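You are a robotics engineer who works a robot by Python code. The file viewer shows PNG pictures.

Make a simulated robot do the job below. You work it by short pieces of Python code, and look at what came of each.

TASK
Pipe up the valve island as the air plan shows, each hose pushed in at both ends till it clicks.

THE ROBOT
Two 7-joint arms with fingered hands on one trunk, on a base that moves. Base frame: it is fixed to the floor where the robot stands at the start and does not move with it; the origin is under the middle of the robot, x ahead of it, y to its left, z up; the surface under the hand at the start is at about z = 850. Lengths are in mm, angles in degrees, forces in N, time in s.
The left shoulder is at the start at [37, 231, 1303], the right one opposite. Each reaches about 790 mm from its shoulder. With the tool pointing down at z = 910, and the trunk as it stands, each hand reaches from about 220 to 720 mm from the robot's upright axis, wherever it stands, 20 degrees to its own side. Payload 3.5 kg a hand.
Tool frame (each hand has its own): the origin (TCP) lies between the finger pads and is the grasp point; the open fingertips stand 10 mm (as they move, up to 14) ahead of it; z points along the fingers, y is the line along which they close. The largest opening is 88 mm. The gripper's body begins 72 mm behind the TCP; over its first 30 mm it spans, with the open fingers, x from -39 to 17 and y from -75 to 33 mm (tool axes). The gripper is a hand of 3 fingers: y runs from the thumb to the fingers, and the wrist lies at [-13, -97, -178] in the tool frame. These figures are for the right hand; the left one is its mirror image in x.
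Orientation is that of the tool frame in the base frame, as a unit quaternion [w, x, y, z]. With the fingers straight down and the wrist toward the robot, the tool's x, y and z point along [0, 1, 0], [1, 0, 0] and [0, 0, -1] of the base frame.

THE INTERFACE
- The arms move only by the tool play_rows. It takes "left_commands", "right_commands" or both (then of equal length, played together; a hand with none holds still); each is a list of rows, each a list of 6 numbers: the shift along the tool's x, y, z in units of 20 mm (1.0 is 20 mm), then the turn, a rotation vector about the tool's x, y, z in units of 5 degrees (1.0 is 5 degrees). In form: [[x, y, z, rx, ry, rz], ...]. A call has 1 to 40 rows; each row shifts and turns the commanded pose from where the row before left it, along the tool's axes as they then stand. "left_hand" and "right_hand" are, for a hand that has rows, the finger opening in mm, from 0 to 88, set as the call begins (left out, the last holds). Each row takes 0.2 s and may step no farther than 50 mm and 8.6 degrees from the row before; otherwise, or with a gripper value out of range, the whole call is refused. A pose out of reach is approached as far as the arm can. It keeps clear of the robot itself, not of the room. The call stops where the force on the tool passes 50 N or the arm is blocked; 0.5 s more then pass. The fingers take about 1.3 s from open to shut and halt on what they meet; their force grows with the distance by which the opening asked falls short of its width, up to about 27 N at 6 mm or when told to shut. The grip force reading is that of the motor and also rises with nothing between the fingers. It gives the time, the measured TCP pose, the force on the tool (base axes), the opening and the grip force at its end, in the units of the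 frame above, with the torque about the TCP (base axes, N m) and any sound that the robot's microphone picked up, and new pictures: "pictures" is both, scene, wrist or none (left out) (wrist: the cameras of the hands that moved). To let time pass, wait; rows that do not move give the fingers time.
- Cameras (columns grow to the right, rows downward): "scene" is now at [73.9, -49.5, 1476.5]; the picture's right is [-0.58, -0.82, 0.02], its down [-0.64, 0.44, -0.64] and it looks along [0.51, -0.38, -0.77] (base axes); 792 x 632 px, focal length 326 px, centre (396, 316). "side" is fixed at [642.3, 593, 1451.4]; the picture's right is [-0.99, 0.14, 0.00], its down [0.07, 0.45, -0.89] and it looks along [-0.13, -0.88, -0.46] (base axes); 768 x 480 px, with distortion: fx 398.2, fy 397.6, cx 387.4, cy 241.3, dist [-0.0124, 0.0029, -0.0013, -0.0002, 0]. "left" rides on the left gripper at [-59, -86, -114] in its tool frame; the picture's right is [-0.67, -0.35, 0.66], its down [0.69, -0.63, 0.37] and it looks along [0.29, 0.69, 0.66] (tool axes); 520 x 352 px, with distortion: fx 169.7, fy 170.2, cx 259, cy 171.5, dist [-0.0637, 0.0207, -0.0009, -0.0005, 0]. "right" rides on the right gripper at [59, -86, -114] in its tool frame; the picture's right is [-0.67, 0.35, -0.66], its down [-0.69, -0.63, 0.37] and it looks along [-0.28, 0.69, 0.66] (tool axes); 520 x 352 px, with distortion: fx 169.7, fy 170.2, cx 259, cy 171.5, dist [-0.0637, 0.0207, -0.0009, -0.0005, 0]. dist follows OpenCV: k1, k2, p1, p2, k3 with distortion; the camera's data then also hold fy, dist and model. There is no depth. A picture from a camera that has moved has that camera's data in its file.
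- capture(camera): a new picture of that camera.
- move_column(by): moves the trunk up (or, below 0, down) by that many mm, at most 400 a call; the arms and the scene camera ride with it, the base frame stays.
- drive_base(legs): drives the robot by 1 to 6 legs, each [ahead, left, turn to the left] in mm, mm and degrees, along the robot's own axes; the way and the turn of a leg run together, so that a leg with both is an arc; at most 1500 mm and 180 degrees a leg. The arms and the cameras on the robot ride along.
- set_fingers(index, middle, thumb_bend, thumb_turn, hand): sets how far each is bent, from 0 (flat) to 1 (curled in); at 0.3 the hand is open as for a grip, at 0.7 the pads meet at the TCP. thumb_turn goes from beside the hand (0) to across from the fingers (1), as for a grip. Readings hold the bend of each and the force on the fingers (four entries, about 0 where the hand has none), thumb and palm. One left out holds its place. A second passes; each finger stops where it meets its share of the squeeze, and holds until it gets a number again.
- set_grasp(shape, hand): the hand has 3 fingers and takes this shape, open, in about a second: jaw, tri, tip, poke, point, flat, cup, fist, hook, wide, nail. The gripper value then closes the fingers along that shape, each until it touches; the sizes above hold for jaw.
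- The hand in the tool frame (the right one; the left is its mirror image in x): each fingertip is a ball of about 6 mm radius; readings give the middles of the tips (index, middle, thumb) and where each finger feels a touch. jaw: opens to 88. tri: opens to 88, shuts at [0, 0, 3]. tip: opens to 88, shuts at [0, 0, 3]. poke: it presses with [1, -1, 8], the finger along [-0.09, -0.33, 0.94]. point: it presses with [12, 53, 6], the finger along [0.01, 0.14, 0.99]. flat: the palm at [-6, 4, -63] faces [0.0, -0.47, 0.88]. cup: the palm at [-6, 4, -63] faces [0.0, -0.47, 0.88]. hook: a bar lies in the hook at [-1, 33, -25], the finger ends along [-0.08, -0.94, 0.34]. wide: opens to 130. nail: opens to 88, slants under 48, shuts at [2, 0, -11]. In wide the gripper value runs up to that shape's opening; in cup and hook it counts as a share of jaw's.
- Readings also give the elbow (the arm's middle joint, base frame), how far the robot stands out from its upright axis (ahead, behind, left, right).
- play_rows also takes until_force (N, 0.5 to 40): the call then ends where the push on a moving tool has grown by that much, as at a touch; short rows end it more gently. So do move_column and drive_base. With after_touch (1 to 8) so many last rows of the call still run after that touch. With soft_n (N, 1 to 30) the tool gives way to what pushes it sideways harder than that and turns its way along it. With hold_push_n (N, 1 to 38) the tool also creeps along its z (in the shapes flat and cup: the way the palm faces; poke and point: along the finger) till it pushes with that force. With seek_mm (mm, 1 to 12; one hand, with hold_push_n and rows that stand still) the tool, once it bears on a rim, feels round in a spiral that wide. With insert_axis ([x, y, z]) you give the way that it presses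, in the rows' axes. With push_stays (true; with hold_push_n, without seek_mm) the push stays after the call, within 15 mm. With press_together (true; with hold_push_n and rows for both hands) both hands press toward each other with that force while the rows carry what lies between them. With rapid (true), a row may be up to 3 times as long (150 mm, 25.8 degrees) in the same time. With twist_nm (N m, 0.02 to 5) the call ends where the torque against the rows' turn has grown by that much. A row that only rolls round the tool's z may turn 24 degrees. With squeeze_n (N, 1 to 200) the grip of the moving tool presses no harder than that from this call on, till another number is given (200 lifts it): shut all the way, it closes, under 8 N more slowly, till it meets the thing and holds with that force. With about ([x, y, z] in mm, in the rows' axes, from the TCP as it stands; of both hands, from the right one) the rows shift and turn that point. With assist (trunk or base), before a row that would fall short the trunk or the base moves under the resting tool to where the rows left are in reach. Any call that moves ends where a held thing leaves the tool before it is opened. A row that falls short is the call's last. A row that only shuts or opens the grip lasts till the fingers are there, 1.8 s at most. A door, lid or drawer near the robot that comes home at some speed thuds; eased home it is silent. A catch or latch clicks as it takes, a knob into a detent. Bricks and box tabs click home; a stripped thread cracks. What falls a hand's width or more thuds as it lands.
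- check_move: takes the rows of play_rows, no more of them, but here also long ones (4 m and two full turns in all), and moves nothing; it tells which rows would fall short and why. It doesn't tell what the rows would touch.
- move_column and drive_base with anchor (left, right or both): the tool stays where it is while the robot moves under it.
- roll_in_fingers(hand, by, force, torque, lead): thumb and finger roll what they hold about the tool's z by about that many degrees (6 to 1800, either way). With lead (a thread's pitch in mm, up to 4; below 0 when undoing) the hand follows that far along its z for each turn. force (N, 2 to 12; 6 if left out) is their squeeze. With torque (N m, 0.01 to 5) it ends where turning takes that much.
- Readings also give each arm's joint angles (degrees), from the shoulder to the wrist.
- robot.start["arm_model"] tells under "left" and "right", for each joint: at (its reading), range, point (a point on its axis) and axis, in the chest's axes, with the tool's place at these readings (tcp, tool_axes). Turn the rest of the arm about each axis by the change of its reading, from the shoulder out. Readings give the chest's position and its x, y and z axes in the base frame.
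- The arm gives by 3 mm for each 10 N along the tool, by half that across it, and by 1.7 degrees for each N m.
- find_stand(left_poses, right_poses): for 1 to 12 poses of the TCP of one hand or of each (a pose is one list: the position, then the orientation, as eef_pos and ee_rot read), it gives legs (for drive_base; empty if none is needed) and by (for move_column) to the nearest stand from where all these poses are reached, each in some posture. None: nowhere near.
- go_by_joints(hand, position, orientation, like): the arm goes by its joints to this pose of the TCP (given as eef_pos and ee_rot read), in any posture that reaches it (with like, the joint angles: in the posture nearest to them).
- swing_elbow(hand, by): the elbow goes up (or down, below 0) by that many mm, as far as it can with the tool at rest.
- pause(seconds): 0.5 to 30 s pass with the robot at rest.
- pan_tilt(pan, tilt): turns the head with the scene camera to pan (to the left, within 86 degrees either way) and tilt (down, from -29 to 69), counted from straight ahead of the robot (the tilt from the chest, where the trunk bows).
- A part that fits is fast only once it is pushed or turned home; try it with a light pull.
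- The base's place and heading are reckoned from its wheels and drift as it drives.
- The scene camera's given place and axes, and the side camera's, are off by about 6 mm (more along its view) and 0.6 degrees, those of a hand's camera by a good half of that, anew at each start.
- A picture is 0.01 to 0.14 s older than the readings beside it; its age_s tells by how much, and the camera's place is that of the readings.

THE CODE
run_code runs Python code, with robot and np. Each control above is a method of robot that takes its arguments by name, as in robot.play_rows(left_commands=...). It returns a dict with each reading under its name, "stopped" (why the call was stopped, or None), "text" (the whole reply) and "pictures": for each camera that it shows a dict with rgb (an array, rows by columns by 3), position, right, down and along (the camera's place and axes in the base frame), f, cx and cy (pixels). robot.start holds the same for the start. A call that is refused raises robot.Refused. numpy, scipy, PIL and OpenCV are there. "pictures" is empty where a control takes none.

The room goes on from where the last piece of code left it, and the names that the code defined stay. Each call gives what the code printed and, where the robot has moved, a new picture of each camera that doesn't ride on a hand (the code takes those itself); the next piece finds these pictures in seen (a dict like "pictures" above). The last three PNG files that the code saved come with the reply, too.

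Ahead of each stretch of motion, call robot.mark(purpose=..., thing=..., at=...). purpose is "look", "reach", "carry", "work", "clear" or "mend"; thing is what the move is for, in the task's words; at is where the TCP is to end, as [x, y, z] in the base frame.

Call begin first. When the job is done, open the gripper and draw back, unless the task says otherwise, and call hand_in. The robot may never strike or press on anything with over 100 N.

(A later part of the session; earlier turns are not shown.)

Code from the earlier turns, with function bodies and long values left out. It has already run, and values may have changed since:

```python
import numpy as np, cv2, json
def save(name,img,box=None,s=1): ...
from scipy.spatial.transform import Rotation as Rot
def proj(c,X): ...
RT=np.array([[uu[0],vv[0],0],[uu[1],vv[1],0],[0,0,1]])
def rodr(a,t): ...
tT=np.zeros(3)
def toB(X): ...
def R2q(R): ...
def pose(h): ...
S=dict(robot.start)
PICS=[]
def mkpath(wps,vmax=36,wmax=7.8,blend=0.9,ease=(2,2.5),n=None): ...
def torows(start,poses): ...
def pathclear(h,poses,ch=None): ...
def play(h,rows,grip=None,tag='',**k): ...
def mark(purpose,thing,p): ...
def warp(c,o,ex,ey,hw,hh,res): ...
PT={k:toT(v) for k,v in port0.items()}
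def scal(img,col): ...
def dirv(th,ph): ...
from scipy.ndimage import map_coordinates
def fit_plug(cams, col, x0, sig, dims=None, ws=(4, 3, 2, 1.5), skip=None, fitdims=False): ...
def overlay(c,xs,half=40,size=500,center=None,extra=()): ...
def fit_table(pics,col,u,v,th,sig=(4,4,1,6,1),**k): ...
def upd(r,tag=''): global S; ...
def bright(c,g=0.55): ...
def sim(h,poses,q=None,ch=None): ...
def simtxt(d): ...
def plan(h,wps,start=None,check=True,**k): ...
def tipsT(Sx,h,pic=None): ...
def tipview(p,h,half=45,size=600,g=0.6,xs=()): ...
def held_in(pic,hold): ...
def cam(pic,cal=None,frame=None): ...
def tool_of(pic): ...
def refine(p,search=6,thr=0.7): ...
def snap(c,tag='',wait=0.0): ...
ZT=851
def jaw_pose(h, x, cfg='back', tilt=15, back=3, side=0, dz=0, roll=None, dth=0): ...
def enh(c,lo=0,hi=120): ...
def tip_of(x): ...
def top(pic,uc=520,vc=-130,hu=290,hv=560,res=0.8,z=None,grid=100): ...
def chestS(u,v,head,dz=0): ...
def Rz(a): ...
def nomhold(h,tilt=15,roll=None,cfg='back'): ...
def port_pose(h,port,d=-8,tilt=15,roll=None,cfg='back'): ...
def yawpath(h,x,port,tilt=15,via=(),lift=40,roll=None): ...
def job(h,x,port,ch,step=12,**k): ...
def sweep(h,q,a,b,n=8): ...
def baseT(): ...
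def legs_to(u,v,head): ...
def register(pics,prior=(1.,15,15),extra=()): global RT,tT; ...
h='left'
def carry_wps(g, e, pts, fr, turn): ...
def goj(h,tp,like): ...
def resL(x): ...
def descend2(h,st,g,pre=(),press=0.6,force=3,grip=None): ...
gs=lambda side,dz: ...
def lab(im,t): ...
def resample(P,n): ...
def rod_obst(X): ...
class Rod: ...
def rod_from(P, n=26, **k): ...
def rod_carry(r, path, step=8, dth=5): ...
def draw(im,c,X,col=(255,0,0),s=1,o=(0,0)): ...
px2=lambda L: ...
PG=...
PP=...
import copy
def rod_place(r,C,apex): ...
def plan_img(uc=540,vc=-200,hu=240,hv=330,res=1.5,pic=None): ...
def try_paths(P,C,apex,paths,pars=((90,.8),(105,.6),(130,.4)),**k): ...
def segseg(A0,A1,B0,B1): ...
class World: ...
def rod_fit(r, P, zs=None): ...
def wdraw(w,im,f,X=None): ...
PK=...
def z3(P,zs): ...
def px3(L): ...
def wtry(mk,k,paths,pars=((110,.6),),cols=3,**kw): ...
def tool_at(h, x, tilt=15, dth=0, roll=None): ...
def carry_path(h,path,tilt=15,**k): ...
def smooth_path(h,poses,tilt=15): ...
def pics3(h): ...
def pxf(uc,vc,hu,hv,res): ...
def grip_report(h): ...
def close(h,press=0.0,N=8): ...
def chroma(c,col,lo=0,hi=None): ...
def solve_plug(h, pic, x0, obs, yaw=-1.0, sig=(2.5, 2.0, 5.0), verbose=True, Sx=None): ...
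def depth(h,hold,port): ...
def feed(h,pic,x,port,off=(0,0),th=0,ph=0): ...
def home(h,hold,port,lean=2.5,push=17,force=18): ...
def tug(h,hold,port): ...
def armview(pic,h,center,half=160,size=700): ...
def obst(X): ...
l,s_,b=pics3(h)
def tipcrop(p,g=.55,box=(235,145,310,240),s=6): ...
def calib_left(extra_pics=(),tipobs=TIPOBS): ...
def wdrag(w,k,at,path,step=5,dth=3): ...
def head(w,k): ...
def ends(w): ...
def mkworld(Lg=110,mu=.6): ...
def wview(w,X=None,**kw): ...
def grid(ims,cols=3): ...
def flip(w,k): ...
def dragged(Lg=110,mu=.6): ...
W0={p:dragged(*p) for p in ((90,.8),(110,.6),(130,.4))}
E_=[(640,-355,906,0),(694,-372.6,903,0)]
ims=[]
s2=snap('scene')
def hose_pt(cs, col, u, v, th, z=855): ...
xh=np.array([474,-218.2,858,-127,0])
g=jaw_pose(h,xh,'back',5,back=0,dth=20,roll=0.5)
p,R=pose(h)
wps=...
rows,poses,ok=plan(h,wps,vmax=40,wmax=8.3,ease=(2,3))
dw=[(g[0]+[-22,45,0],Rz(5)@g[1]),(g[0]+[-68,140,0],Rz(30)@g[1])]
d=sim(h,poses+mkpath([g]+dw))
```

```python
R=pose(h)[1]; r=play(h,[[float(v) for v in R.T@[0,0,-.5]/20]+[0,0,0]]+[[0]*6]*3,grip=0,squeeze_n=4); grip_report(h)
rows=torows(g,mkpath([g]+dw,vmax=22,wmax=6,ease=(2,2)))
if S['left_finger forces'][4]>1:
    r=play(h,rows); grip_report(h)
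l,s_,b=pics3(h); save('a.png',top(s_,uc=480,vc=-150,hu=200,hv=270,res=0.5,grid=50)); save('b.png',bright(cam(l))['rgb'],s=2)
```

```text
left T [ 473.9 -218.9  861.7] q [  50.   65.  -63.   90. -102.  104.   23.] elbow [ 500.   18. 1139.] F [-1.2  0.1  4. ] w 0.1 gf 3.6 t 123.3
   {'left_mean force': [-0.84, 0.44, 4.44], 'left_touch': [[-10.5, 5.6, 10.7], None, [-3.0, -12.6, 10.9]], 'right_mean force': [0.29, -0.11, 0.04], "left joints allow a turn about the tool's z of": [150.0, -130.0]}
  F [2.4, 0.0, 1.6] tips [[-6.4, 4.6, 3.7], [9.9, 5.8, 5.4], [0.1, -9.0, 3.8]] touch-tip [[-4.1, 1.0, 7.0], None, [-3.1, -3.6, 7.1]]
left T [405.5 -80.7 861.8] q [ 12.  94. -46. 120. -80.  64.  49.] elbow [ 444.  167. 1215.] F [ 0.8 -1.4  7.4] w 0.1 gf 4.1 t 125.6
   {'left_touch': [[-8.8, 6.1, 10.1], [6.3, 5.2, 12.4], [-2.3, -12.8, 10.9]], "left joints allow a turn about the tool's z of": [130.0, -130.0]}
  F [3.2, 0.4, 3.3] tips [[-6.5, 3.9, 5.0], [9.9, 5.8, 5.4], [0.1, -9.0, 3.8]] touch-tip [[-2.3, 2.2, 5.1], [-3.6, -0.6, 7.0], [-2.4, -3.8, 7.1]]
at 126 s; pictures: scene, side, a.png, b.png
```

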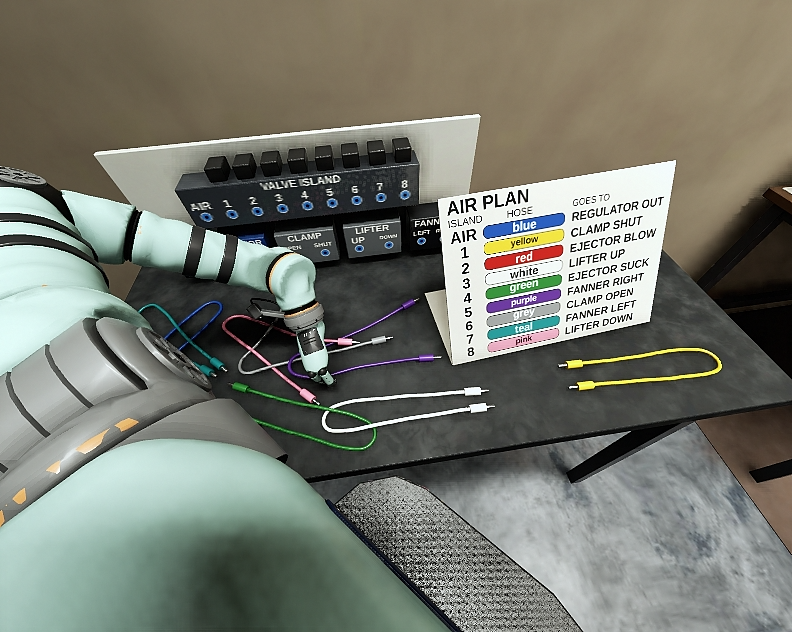

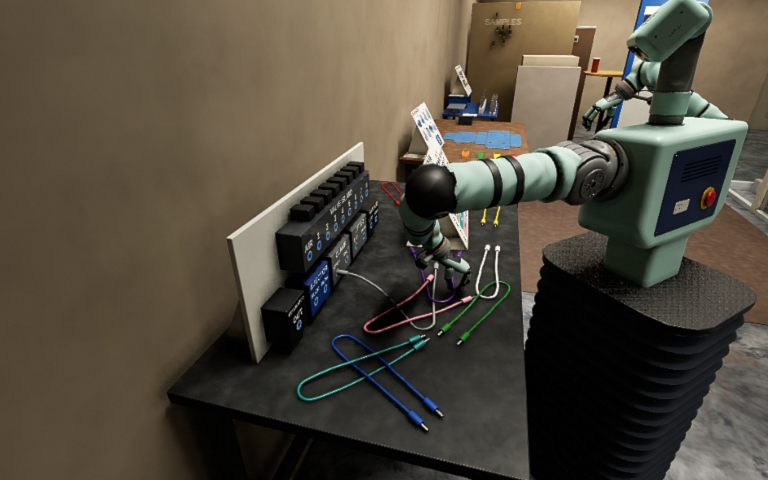

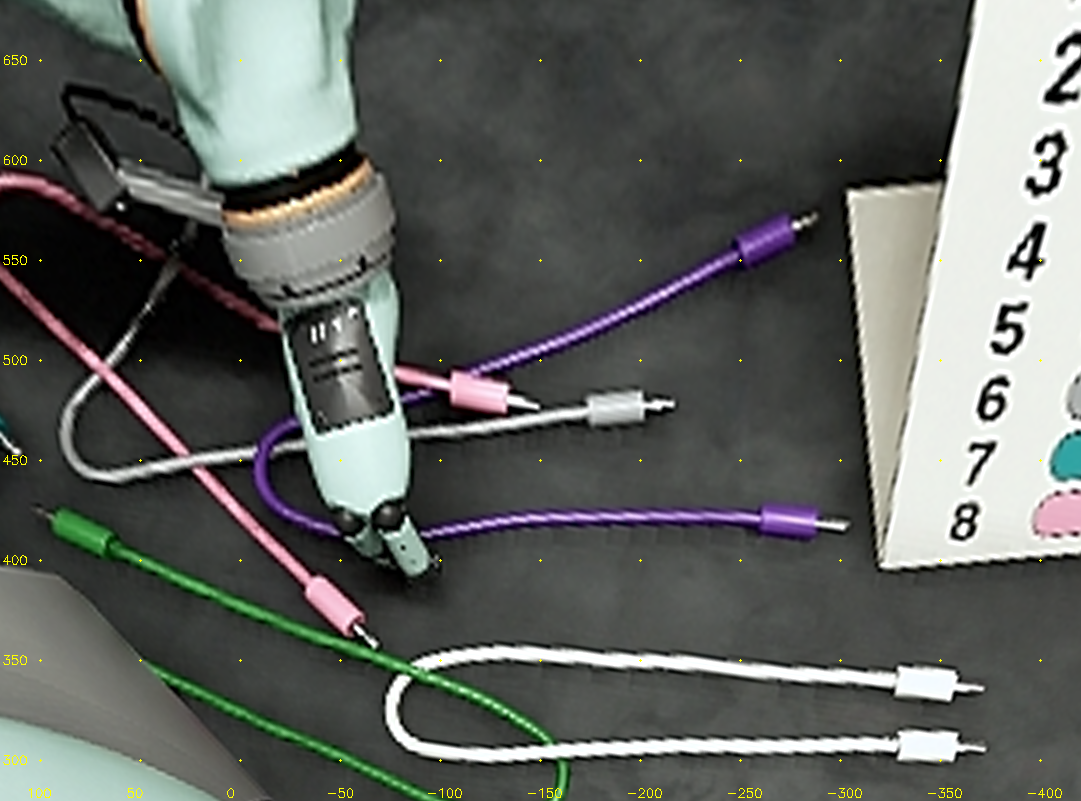

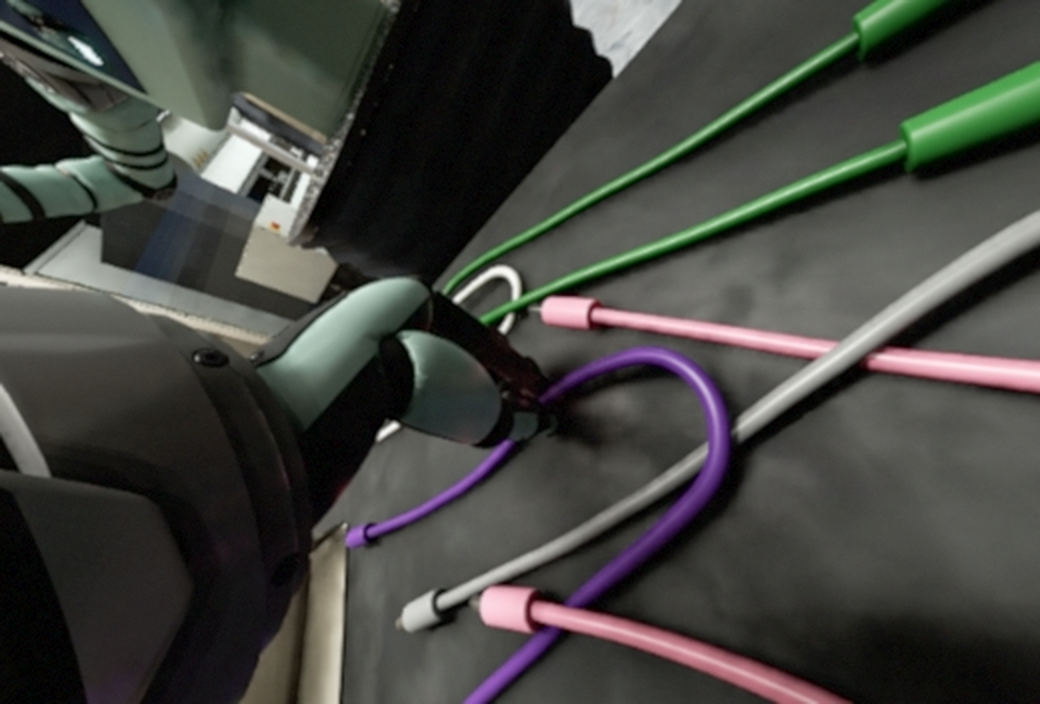

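```python
st=pose(h); rows,poses,ok=plan(h,[(st[0]+[20,2,0.5],Rz(-22)@st[1])],vmax=12,wmax=6,ease=(1.5,1.5))
r=play(h,rows); grip_report(h)
l,s_,b=pics3(h); save('a.png',np.hstack([top(s_,uc=480,vc=-130,hu=150,hv=180,res=0.5,grid=50),top(l,uc=480,vc=-130,hu=150,hv=180,res=0.5,grid=50)])); save('b.png',bright(cam(l))['rgb'],s=2)
```

```text
6 rows; every row is in reach | err 0.000 arm 146(row 5) hand 22 self 163 limit 25 q4min 113 q6min 65 dq 4 end [23, 88, -52, 114, -92, 85, 30] (23, 'table', 6)
left T [425.1 -78.  860.8] q [ 22.  89. -52. 114. -92.  85.  30.] elbow [ 460.  147. 1193.] F [-1.6  0.1  4.3] w 0.1 gf 3.8 t 127.1
   {'left_touch': [[-10.6, 7.5, 9.5], None, [-2.7, -13.1, 11.3]], "left joints allow a turn about the tool's z of": [110.0, -170.0]}
  F [2.1, 0.1, 1.9] tips [[-6.1, 4.9, 4.2], [10.2, 4.8, 5.4], [0.1, -9.0, 3.8]] touch-tip [[-4.5, 2.6, 5.3], None, [-2.8, -4.1, 7.5]]
at 127 s; pictures: scene, side, a.png, b.png
```

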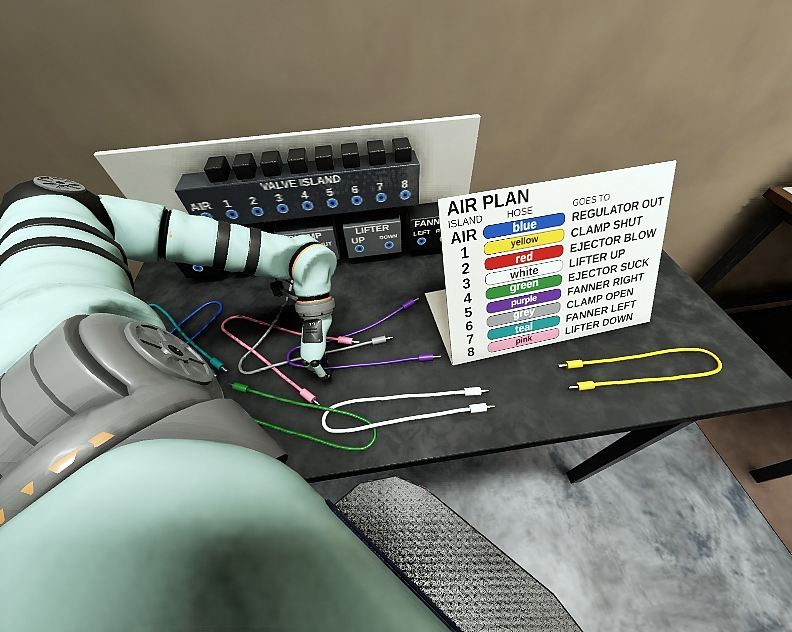

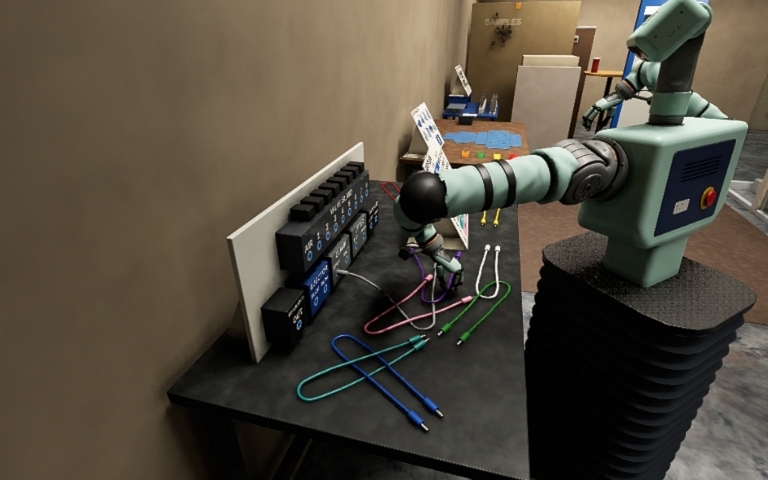

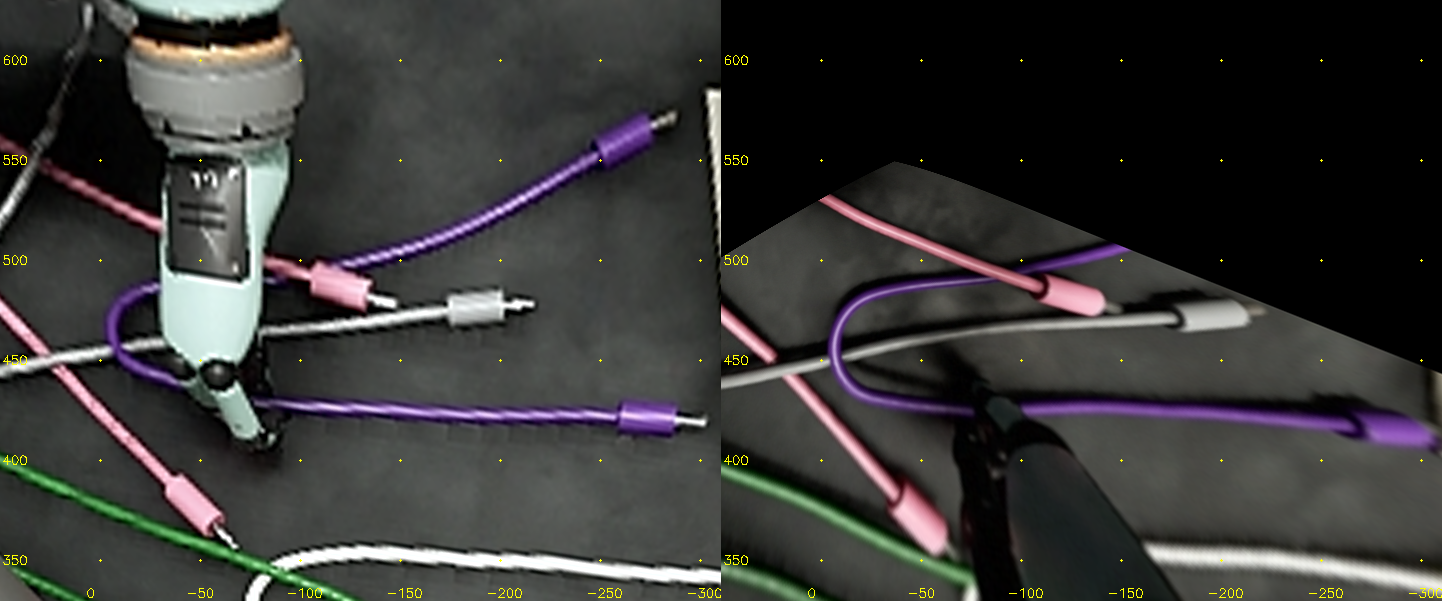

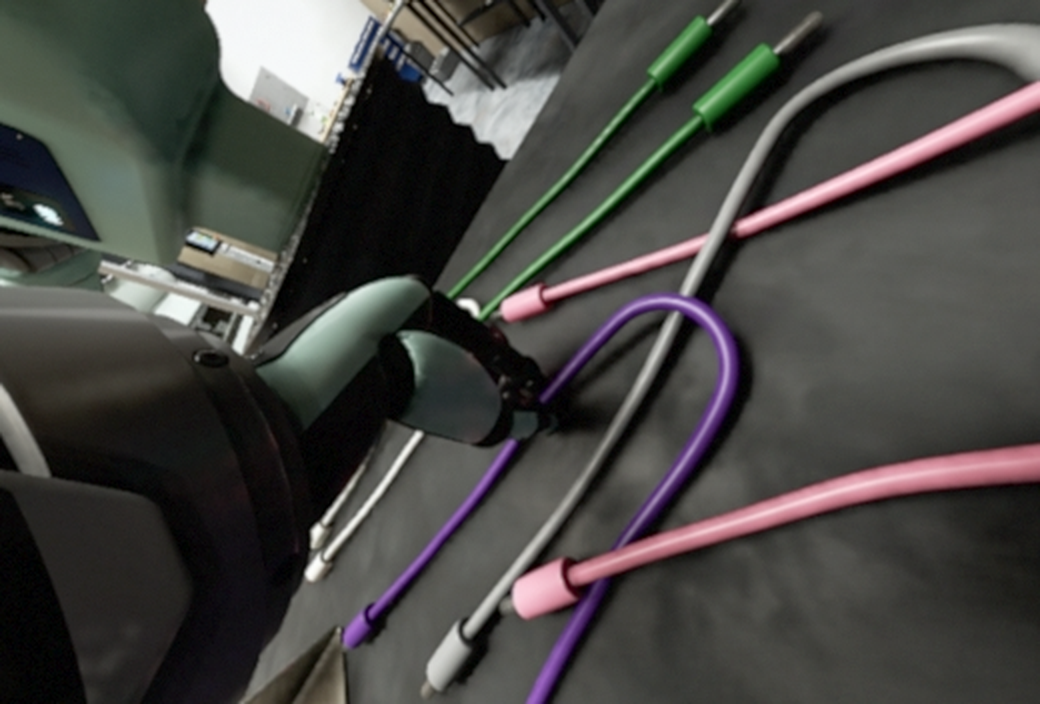

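```python
q4=pxf(480,-130,150,180,.5); q5=pxf(480,-150,200,270,.5)
CPU=q4([(600,152,7),(520,200,4),(430,243,3),(345,265,3),(290,275,3),(200,282,4),(140,291,6),(112,325,9),(122,362,11),(170,387,8),(250,402,3),(420,412,3),(620,416,7)])
CPK=q4([(314,280,8),(285,270,9),(160,222,5),(50,173,3)])+q5([(70,205,3),(15,180,6),(-25,195,8),(-25,245,9),(20,300,10),(92,365,9.5),(192,465,3),(250,525,4),(312,587,7)])
CGR=[(681,-21,903),(640,-14,897),(600,2,885),(565,22,873),(530,42,861),(497,74,854),(480,85,854),(460,85,855),(443,70,857),(442,50,859),(449,22,860),(455,-8,855),(463,-80,854),(470,-135,854),(475,-174,858)]
def mkworld(Lg=110,mu=.6):
    pu=rod_fit(rod_from(PP[::-1],Lg=Lg,mu=mu),CPU); pk=rod_fit(rod_from(PK,Lg=Lg,mu=mu),CPK); gr=rod_fit(rod_from(PG,Lg=Lg,mu=mu),CGR)
    w=World(dict(purple=pu,pink=pk,grey=gr),dict(grey=(PT['OPEN']+[-1,0,0],Rz(180))))
    for i in range(10): w.step()
    return w
w=mkworld(); print(ends(w)); c0=(560,-262)
paths=[[(560,-262,880,-60),(610,-300,900,-20)]+E_,
       [(560,-258,900,-60),(560,-230,970,-30),(620,-290,930,0)]+E_,
       [(560,-258,900,-60),(490,-230,960,-30),(500,-230,980,0),(620,-290,930,0)]+E_]
save('a.png',wtry(mkworld,'purple',paths,pars=((90,.8),(110,.6),(130,.4)),pic=s_,uc=490))
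```

```text
{'purple': [[560, -261, 858, -58], [427, -273, 858, -85]], 'pink': [[481, -117, 861, -115], [375, -43, 859, -136]], 'grey': [[694, -21, 903, 0], [473, -189, 858, -86]]}
{'purple': [410, -292, 858, -89], 'pink': [374, -44, 859, -136], 'grey': [473, -189, 858, -87]} M/1e3 max [ 1.  7. 17.] end [ 1.  7. 12.] 3
{'purple': [413, -324, 858, -94], 'pink': [374, -45, 859, -135], 'grey': [477, -191, 858, -85]} M/1e3 max [ 2. 10. 26.] end [ 2.  9. 20.] 2
{'purple': [420, -352, 858, -101], 'pink': [364, -59, 859, -142], 'grey': [520, -209, 858, -76]} M/1e3 max [ 3. 12. 36.] end [ 3. 11. 32.] 2
{'purple': [411, -291, 858, -90], 'pink': [375, -44, 859, -136], 'grey': [473, -189, 858, -87]} M/1e3 max [ 2. 13. 17.] end [ 1.  7. 13.] 3
{'purple': [414, -318, 858, -98], 'pink': [375, -45, 859, -135], 'grey': [478, -191, 858, -84]} M/1e3 max [ 4. 18. 25.] end [ 2.  9. 17.] 3
{'purple': [419, -373, 858, -109], 'pink': [371, -51, 858, -136], 'grey': [497, -195, 858, -81]} M/1e3 max [ 5. 25. 35.] end [ 3. 12. 26.] 4
{'purple': [411, -295, 858, -89], 'pink': [375, -44, 859, -136], 'grey': [474, -190, 858, -88]} M/1e3 max [ 3. 14. 17.] end [ 1.  7. 13.] 4
{'purple': [417, -345, 858, -97], 'pink': [374, -46, 859, -134], 'grey': [478, -190, 858, -85]} M/1e3 max [ 5. 20. 26.] end [ 2.  9. 18.] 4
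{'purple': [425, -377, 858, -111], 'pink': [376, -45, 859, -134], 'grey': [498, -184, 858, -77]} M/1e3 max [ 6. 28. 32.] end [ 3. 12. 24.] 6
at 127 s; pictures: a.png
```

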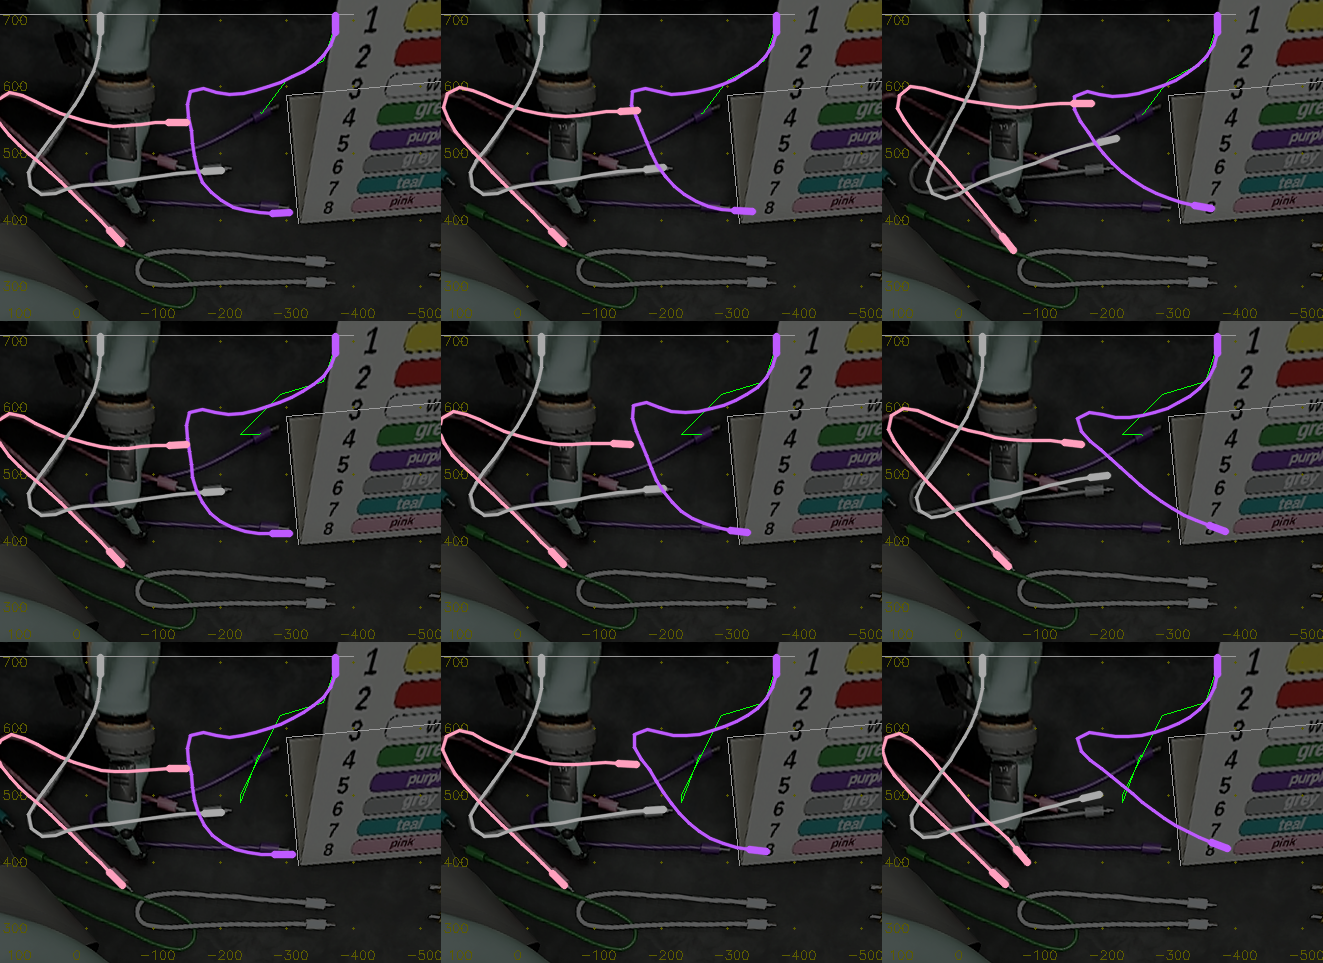

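```python
TL,BK=9.5,4.5
def rollfor(h,tl): return (1 if h=='right' else -1)*(0.23*tl-1.3)
def gp(h,x,tl=None,**k):
    tl=TL if tl is None else tl; k.setdefault('back',BK); k.setdefault('roll',rollfor(h,tl)); p,R=jaw_pose(h,x,'back',tl,**k); return p+R@[0,0.8,0],R
def nomhold(h,tl=None,back=None):
    x=[0,0,ZT+7,0,0]; p,R=gp(h,x,tl,back=BK if back is None else back); return dict(C=R.T@(np.array(x[:3])-p),a=R.T@np.array([1.,0,0]),R=R)
def tool_at(H,x):
    R=Rz(x[3])@rodr(np.array([0,-1.,0]),np.radians(x[4] if len(x)>4 else 0))@H['R']; return np.array(x[:3],float)-R@H['C'],R
xp=fit_table([s_],'purple',560,-262,-60); print(xp); g=gp(h,xp); p,R=pose(h)
rows,poses,ok=plan(h,[(p+[0,0,30],R),(g[0]+[-25,35,48],Rz(-8)@g[1]),(g[0]+[0,0,24],g[1])],vmax=36,ease=(3,3))
if ok:
    mark('reach','purple hose',g[0])
    r=play(h,[[0]*6]+rows,grip=23,squeeze_n=8)
    mark('look','FANNER RIGHT port',pose(h)[0]); r=upd(robot.pan_tilt(pan=58,tilt=49))
    l=snap('left',wait=.2); s_=snap('scene'); print(list(l['obs']),list(s_['obs']),cam(s_)['position'])
    x1=fit_table([s_],'purple',*xp[[0,1,3]]); print(x1)
    save('a.png',np.hstack([tipview(l,h,50,700,xs=[xp]),overlay(bright(cam(s_)),[xp],130,700,center=[640,-320,880],extra=[(PT['RIGHT'],9),(PT['RIGHT']+[-30,0,0],6)])]))
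```

```text
[ 558.2 -262.4  858.1  -60.7   -0.     7.    26. ]
10 rows; every row is in reach | err 0.000 arm 45(row 9) hand 26 self 185 limit 30 q4min 80 q6min 83 dq 5 end [41, 66, -47, 80, -89, 84, 55] (27, 'island', 0)
left T [ 554.5 -258.9  884. ] q [ 41.  67. -47.  81. -89.  84.  55.] elbow [ 488.   46. 1131.] F [-0.6  0.2  0.3] w 22.2 gf 0.1 t 130.7
   {"left joints allow a turn about the tool's z of": [200.0, -60.0]}
[] ['8', 'SUCK', 'BLOW', 'SHUT', 'LEFT'] [ 107.3 -162.1 1405.4]
[ 552.4 -258.1  857.8  -54.5    0.1    7.    26. ]
at 132 s; pictures: scene, side, a.png
```

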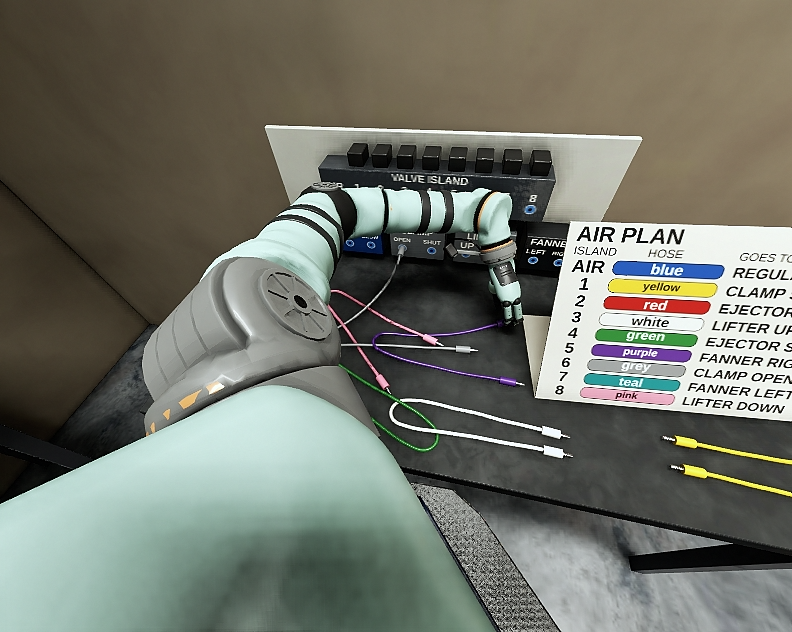

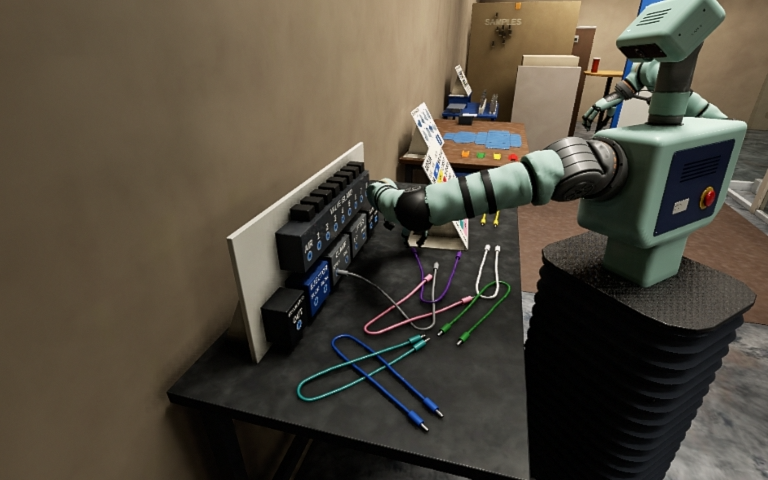

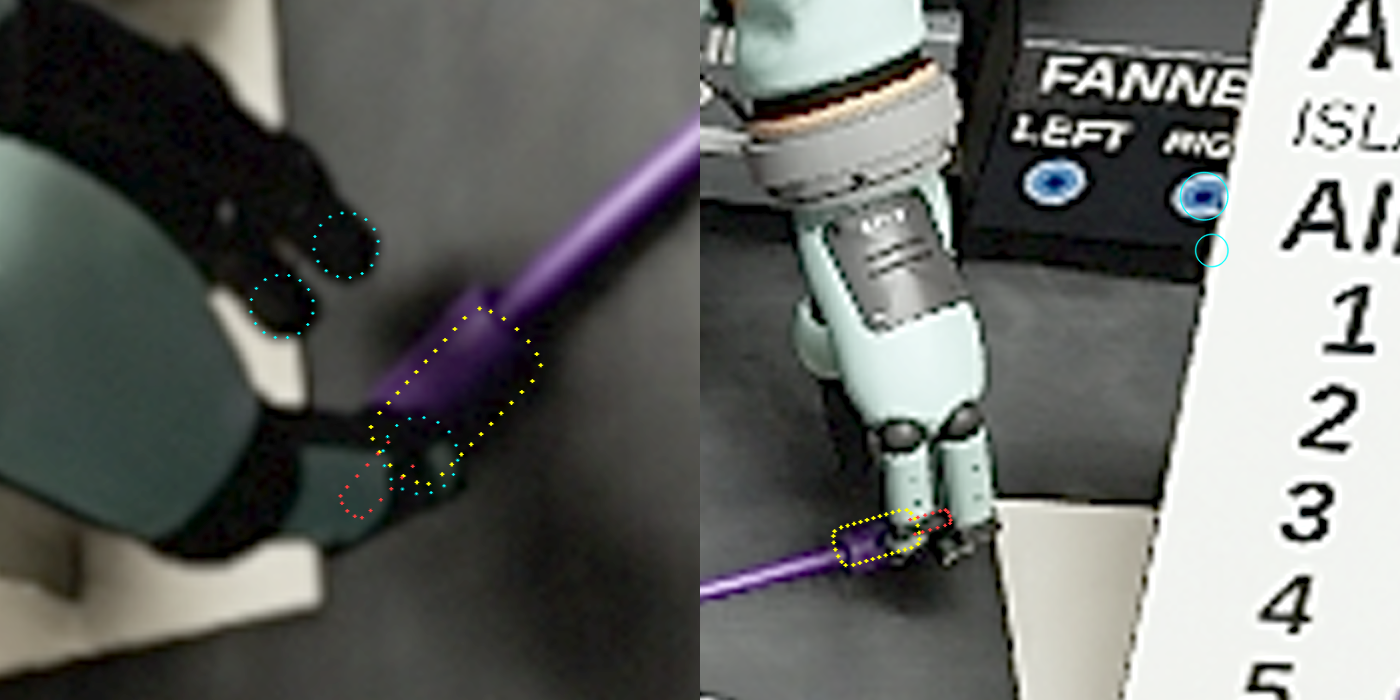

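```python
def handmask(pic):
    h=pic['cam']; T_,p,R=tipsT(pic['S'],h,pic); c=cam(pic); P_=proj(c,T_); sx=-1 if h=='left' else 1
    caps=[(P_[2]+[-3*sx,0.5],P_[2]+[45*sx,1],8.8),(P_[0],P_[0]+[30*sx,-30],6.5),(P_[1],P_[1]+[30*sx,-30],6.5)]
    def skip(c_,p_,k):
        w=np.ones(len(p_))
        if c_['rgb'] is not pic['rgb']: return w
        for A,B,r in caps:
            t=np.clip((p_-A)@(B-A)/((B-A)@(B-A)),0,1); w*=np.linalg.norm(p_-A-t[:,None]*(B-A),axis=1)>r
        return w
    return skip
def refit(pic,col,x,sig=(3,3,.5,4,.5)): return fit_plug([cam(pic)],col,x[:5],sig,skip=handmask(pic),ws=(4,3,2,2,1.5))
x1=refit(l,'purple',xp); print(x1)
save('a.png',np.hstack([tipview(l,h,40,700,xs=[x1]),overlay(chroma(cam(l),'purple'),[x1],30,700)]))
```

```text
[ 554.6 -263.7  858.1  -62.8   -0.     7.    26. ]
at 132 s; pictures: a.png
```

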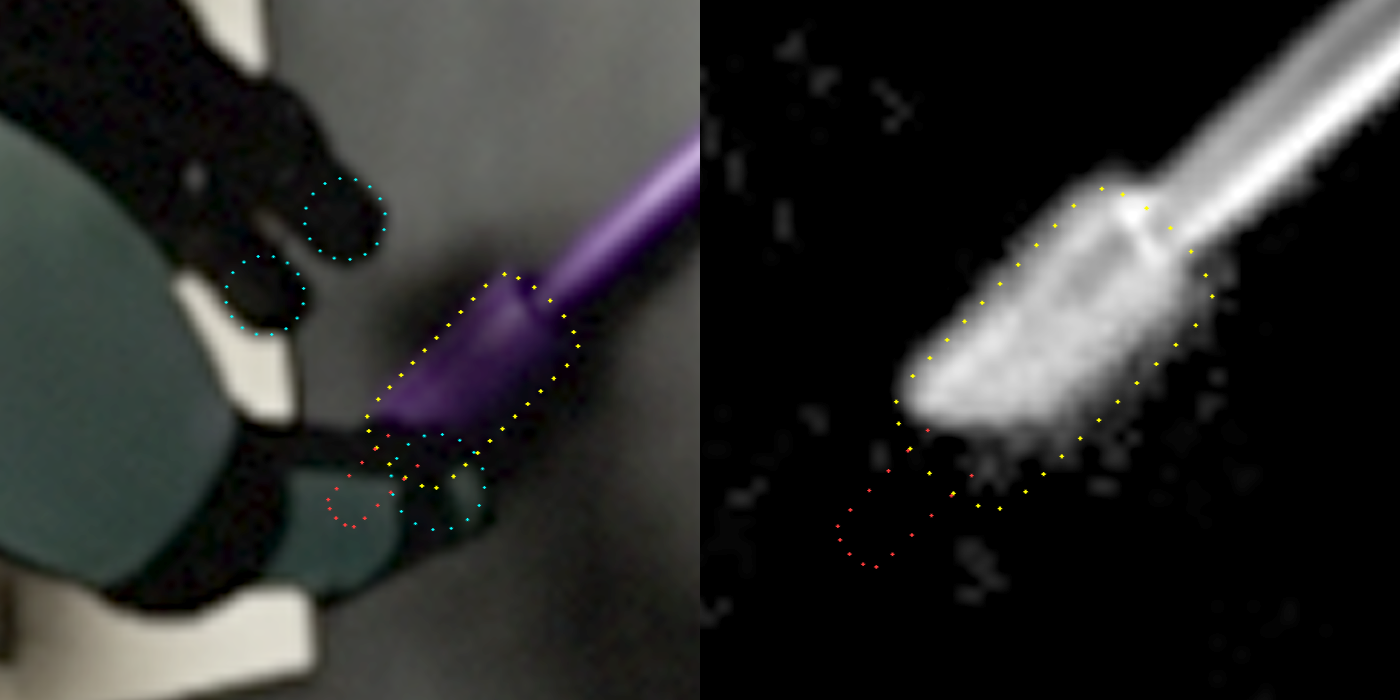

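```python
def rawsnap(c):
    pic=dict(robot.capture(camera=c)['pictures'][c]); pic.update(cam=c,S=dict(S),tag='',frame=(RT.copy(),tT.copy())); PICS.append(pic); return pic
def pics3(h):
    ps=[rawsnap(h),rawsnap('scene'),rawsnap('side')]; refine(ps[0]); refine(ps[1]); return ps
def pre_x(port,d=-7,ph=4,dv=0,dz=1.0,th=0): return tuple(PT[port]+[d,dv,dz]-28*dirv(th,ph))+(th,ph)
def go_pick(h,l,x,path,N=8,tl=None,pre=(),vmax=30,wmax=7.5,**k):
    global lref,Href
    g=gp(h,x,tl,**k); H=nomhold(h,tl,k.get('back')); st=(g[0]+[0,0,-.5],g[1])
    rows,poses,ok=plan(h,[(g[0]+[0,0,16],g[1])]+[tool_at(H,w) for w in path],start=st,check=False,vmax=vmax,wmax=wmax,ease=(3,2.5),blend=0.8)
    if not ok: print('plan not ok'); return None
    descend2(h,tool_of(l),g,pre=pre); grip_report(h); z=pose(h)[0][2]
    if z>g[0][2]+2.6: print('stopped high',z,g[0][2]); return None
    if not close(h,N=N): print('bad grip'); return None
    lref=rawsnap(h); Href=H; robot.mark(purpose='carry',thing=THING,at=[round(float(v),1) for v in toB(poses[-1][0])])
    r=play(h,rows); grip_report(h); return H
THING='purple hose'; mark('reach',THING,gp(h,x1)[0])
path=[(558,-245,935,-45),(575,-250,955,-22),(622,-295,925,-3,2),(648,-360,903,0,4),pre_x('RIGHT')]
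H=go_pick(h,l,x1,path)
l,s_,b=pics3(h); print(list(l['obs']),list(s_['obs']))
def look(h,H,port,hi=(110,140,120),x=None,col=None):
    x0=held_in(l,H); x=x0 if x is None else x; print('nominal',x0.round(1),'tip',(tip_of(x0)-PT[port]).round(1)); ex=[(PT[port],3.5)]
    save('a.png',np.hstack([overlay(enh(cam(s_),0,hi[1]),[x],35,700,center=x0[:3]+[12,0,0],extra=ex),overlay(enh(cam(b),0,hi[2]),[x],45,700,center=x0[:3]+[12,0,0],extra=ex)]))
    refine(lref); xr=held_in(lref,H)
    save('b.png',np.hstack([overlay(enh(cam(l),0,hi[0]),[x],30,700,center=x0[:3],extra=ex),overlay(enh(cam(lref),0,hi[0]*.7),[xr],30,700)])); return x0
if H: x0=look(h,H,'RIGHT')
```

```text
15 rows;  | err 0.000 arm 40(row 14) hand 21 self 254 limit 31 q4min 69 q6min 52 dq 10 end [51, 55, -46, 70, -116, 53, 134] (22, 'island', 0)
left T [ 551.9 -259.3  860.8] q [ 41.  64. -48.  78. -89.  83.  52.] elbow [ 484.   38. 1116.] F [-0.9  0.4  1.1] w 23.0 gf 0.2 t 135.0
   {'left_touch': [None, None, [-4.5, -20.7, 9.8]], "left joints allow a turn about the tool's z of": [200.0, -60.0], 'a touch in row 10; it went on from row 12': ''}
  F [0.1, 0.0, 1.7] tips [[-4.7, 17.5, 2.7], [9.2, 18.2, 3.5], [-0.4, -20.2, 2.9]] touch-tip [None, None, [-4.1, -0.5, 6.9]]
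left T [ 552.  -259.1  860.9] q [ 41.  64. -48.  78. -89.  83.  52.] elbow [ 486.   37. 1122.] F [-0.1  0.7  2.8] w 6.9 gf 8.4 t 136.4
   {'left_mean force': [0.53, 0.34, 1.99], 'left_touch': [[-4.2, 7.8, 3.7], [8.4, 7.0, 5.5], [-0.4, -7.3, 4.1]], 'right_mean force': [0.31, 0.15, -0.14], "left joints allow a turn about the tool's z of": [200.0, -60.0]}
  F [5.1, 3.7, 9.1] tips [[-5.5, 11.5, 2.6], [9.4, 11.2, 3.7], [0.2, -11.2, 3.4]] touch-tip [[1.3, -3.7, 1.1], [-1.0, -4.2, 1.8], [-0.6, 3.9, 0.7]]
left T [ 667.6 -373.1  905.6] q [  51.   55.  -46.   70. -115.   52.  133.] elbow [ 493.  -28. 1117.] F [ 0.2 -0.1 -0.1] w 7.0 gf 7.7 t 139.8
   {'left_touch': [[-5.2, 7.3, 4.8], [9.5, 6.9, 4.3], [0.3, -7.5, 3.3]], "left joints allow a turn about the tool's z of": [50.0, -20.0]}
  F [3.9, 3.9, 8.3] tips [[-5.5, 11.5, 2.6], [9.4, 11.2, 3.7], [0.2, -11.2, 3.4]] touch-tip [[0.3, -4.2, 2.2], [0.1, -4.3, 0.6], [0.1, 3.7, -0.1]]
['LEFT'] ['AIR', 'SHUT', 'UP', 'DOWN']
nominal [ 672.8 -372.6  902.2   -0.1    4. ] tip [-7.1 -0.1  1.3]
at 140 s; pictures: scene, side, a.png, b.png
```

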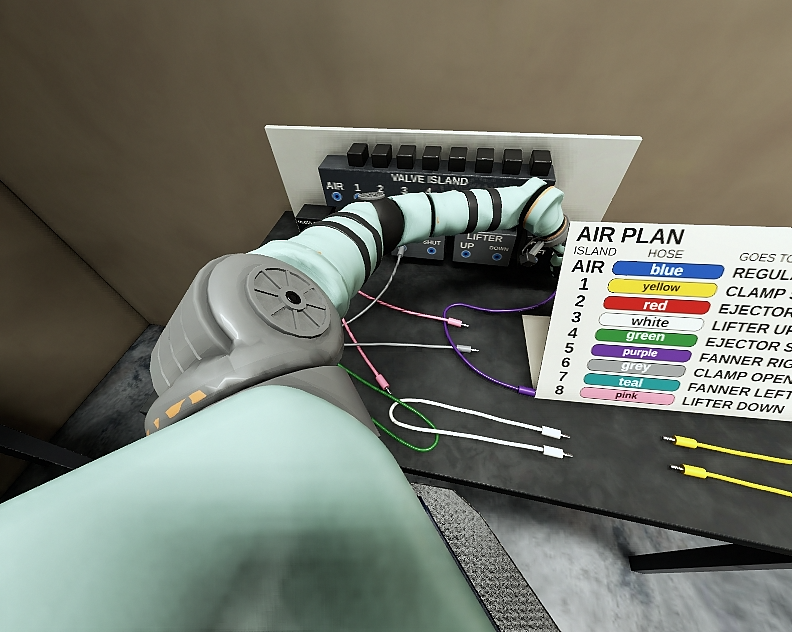

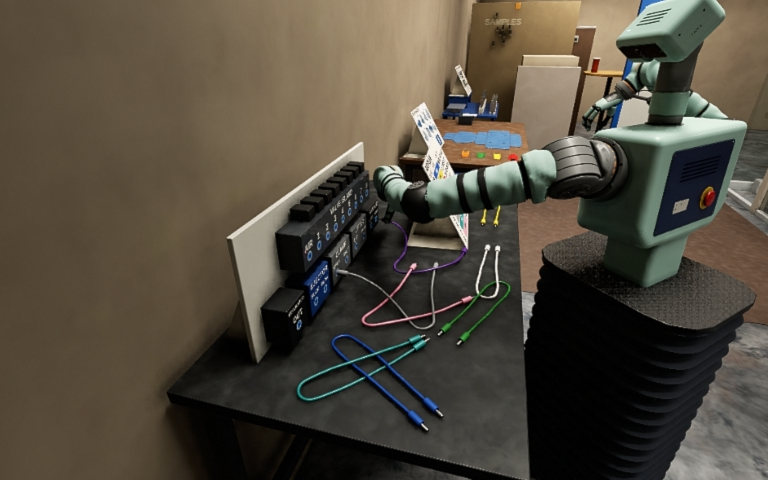

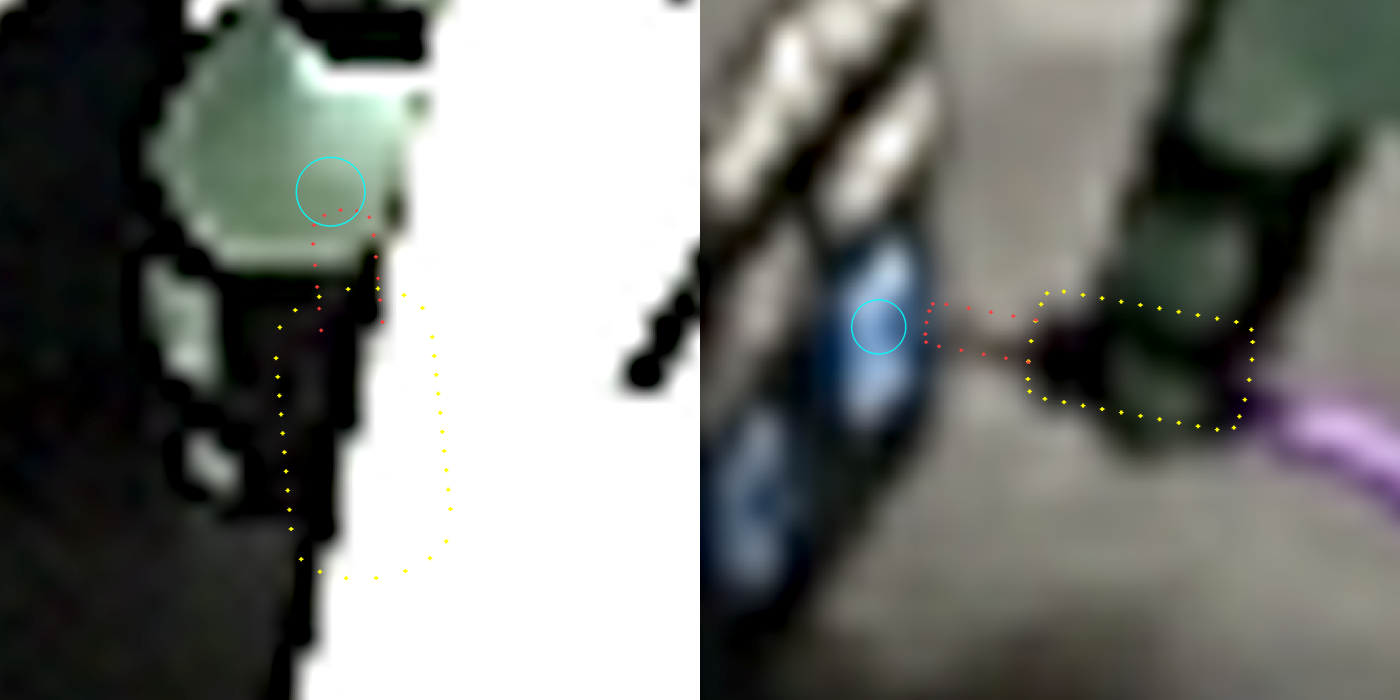

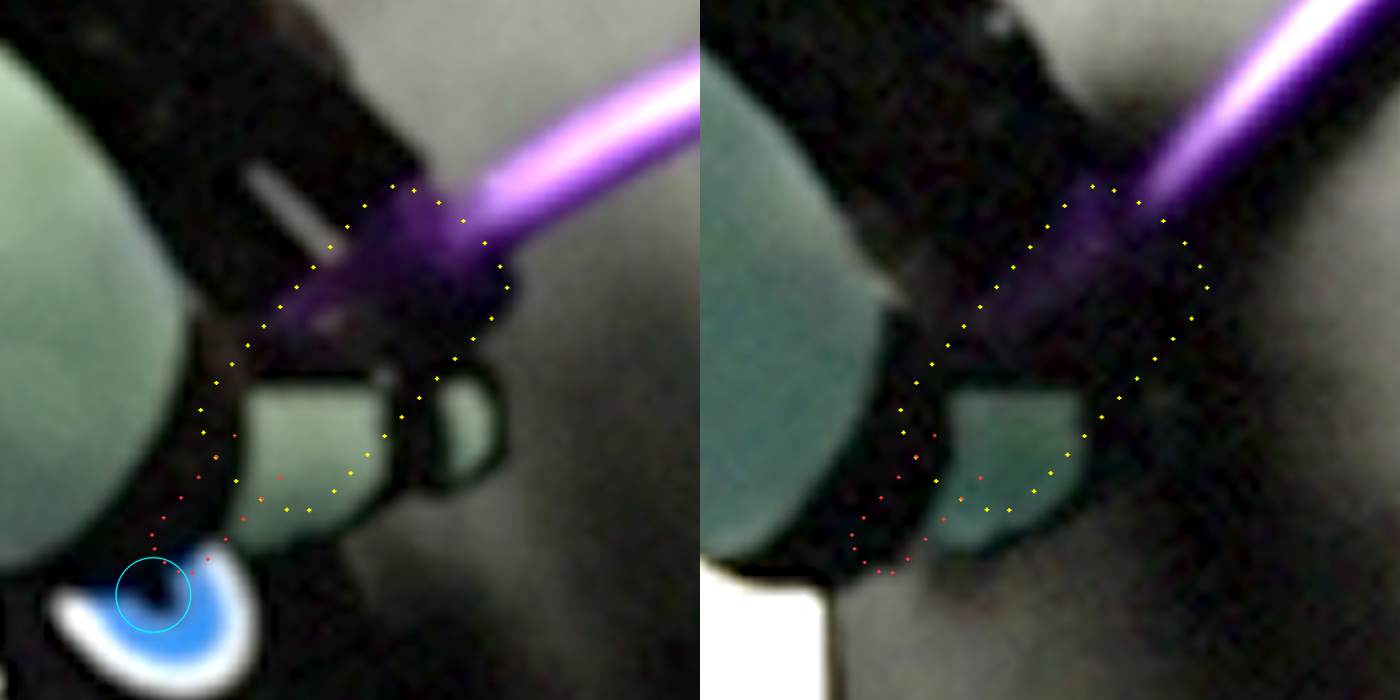

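```python
def avg(pic,n=4):
    q=dict(pic); q['rgb']=np.mean([robot.capture(camera=pic['cam'])['pictures'][pic['cam']]['rgb'] for i in range(n)],0); return q
la,ba=avg(l,6),avg(b,6)
def unroll(c,x,s0=-32,s1=36,hw=14,res=.05):
    # the picture laid out along the plug's axis (nose to the right), in mm across the line of sight
    a=dirv(x[3],x[4]); e=np.array(x[:3])-c['position']; n=np.cross(a,e); n/=np.linalg.norm(n); n*=-np.sign(n[2]) if abs(n[2])>.2 else -np.sign(n[1])
    im=np.ascontiguousarray(warp(c,np.array(x[:3])+a*(s0+s1)/2,a,n,(s1-s0)/2,hw,res)).astype(np.uint8); f=lambda s,t:(int((s-s0)/res),int((t+hw)/res))
    for s in np.arange(-13,13.1,2): 
        for t in (-7,7): cv2.circle(im,f(s,t),2,(255,255,0),-1)
    for s in np.arange(15,28.1,2):
        for t in (-2.75,2.75): cv2.circle(im,f(s,t),2,(255,60,60),-1)
    for s in np.arange(s0+2,s1,5): cv2.circle(im,f(s,0),2,(0,255,255),-1)
    return im,n
i1,n1=unroll(enh(cam(la),0,60),x0,res=.1); i2,_=unroll(chroma(cam(la),'purple'),x0,res=.1); i3,n2=unroll(enh(cam(ba),0,100),x0,res=.1); i4,_=unroll(chroma(cam(ba),'purple',hi=.7),x0,res=.1)
xr=held_in(lref,H); i5,_=unroll(enh(cam(lref),0,45),xr,res=.1); i6,_=unroll(chroma(cam(lref),'purple'),xr,res=.1)
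print(n1,n2); save('a.png',np.vstack([np.hstack([i1,i2]),np.hstack([i5,i6]),np.hstack([i3,i4])]))
```

```text
[ 0.   0.8 -0.6] [ 0.1  0.4 -0.9]
at 140 s; pictures: a.png
```

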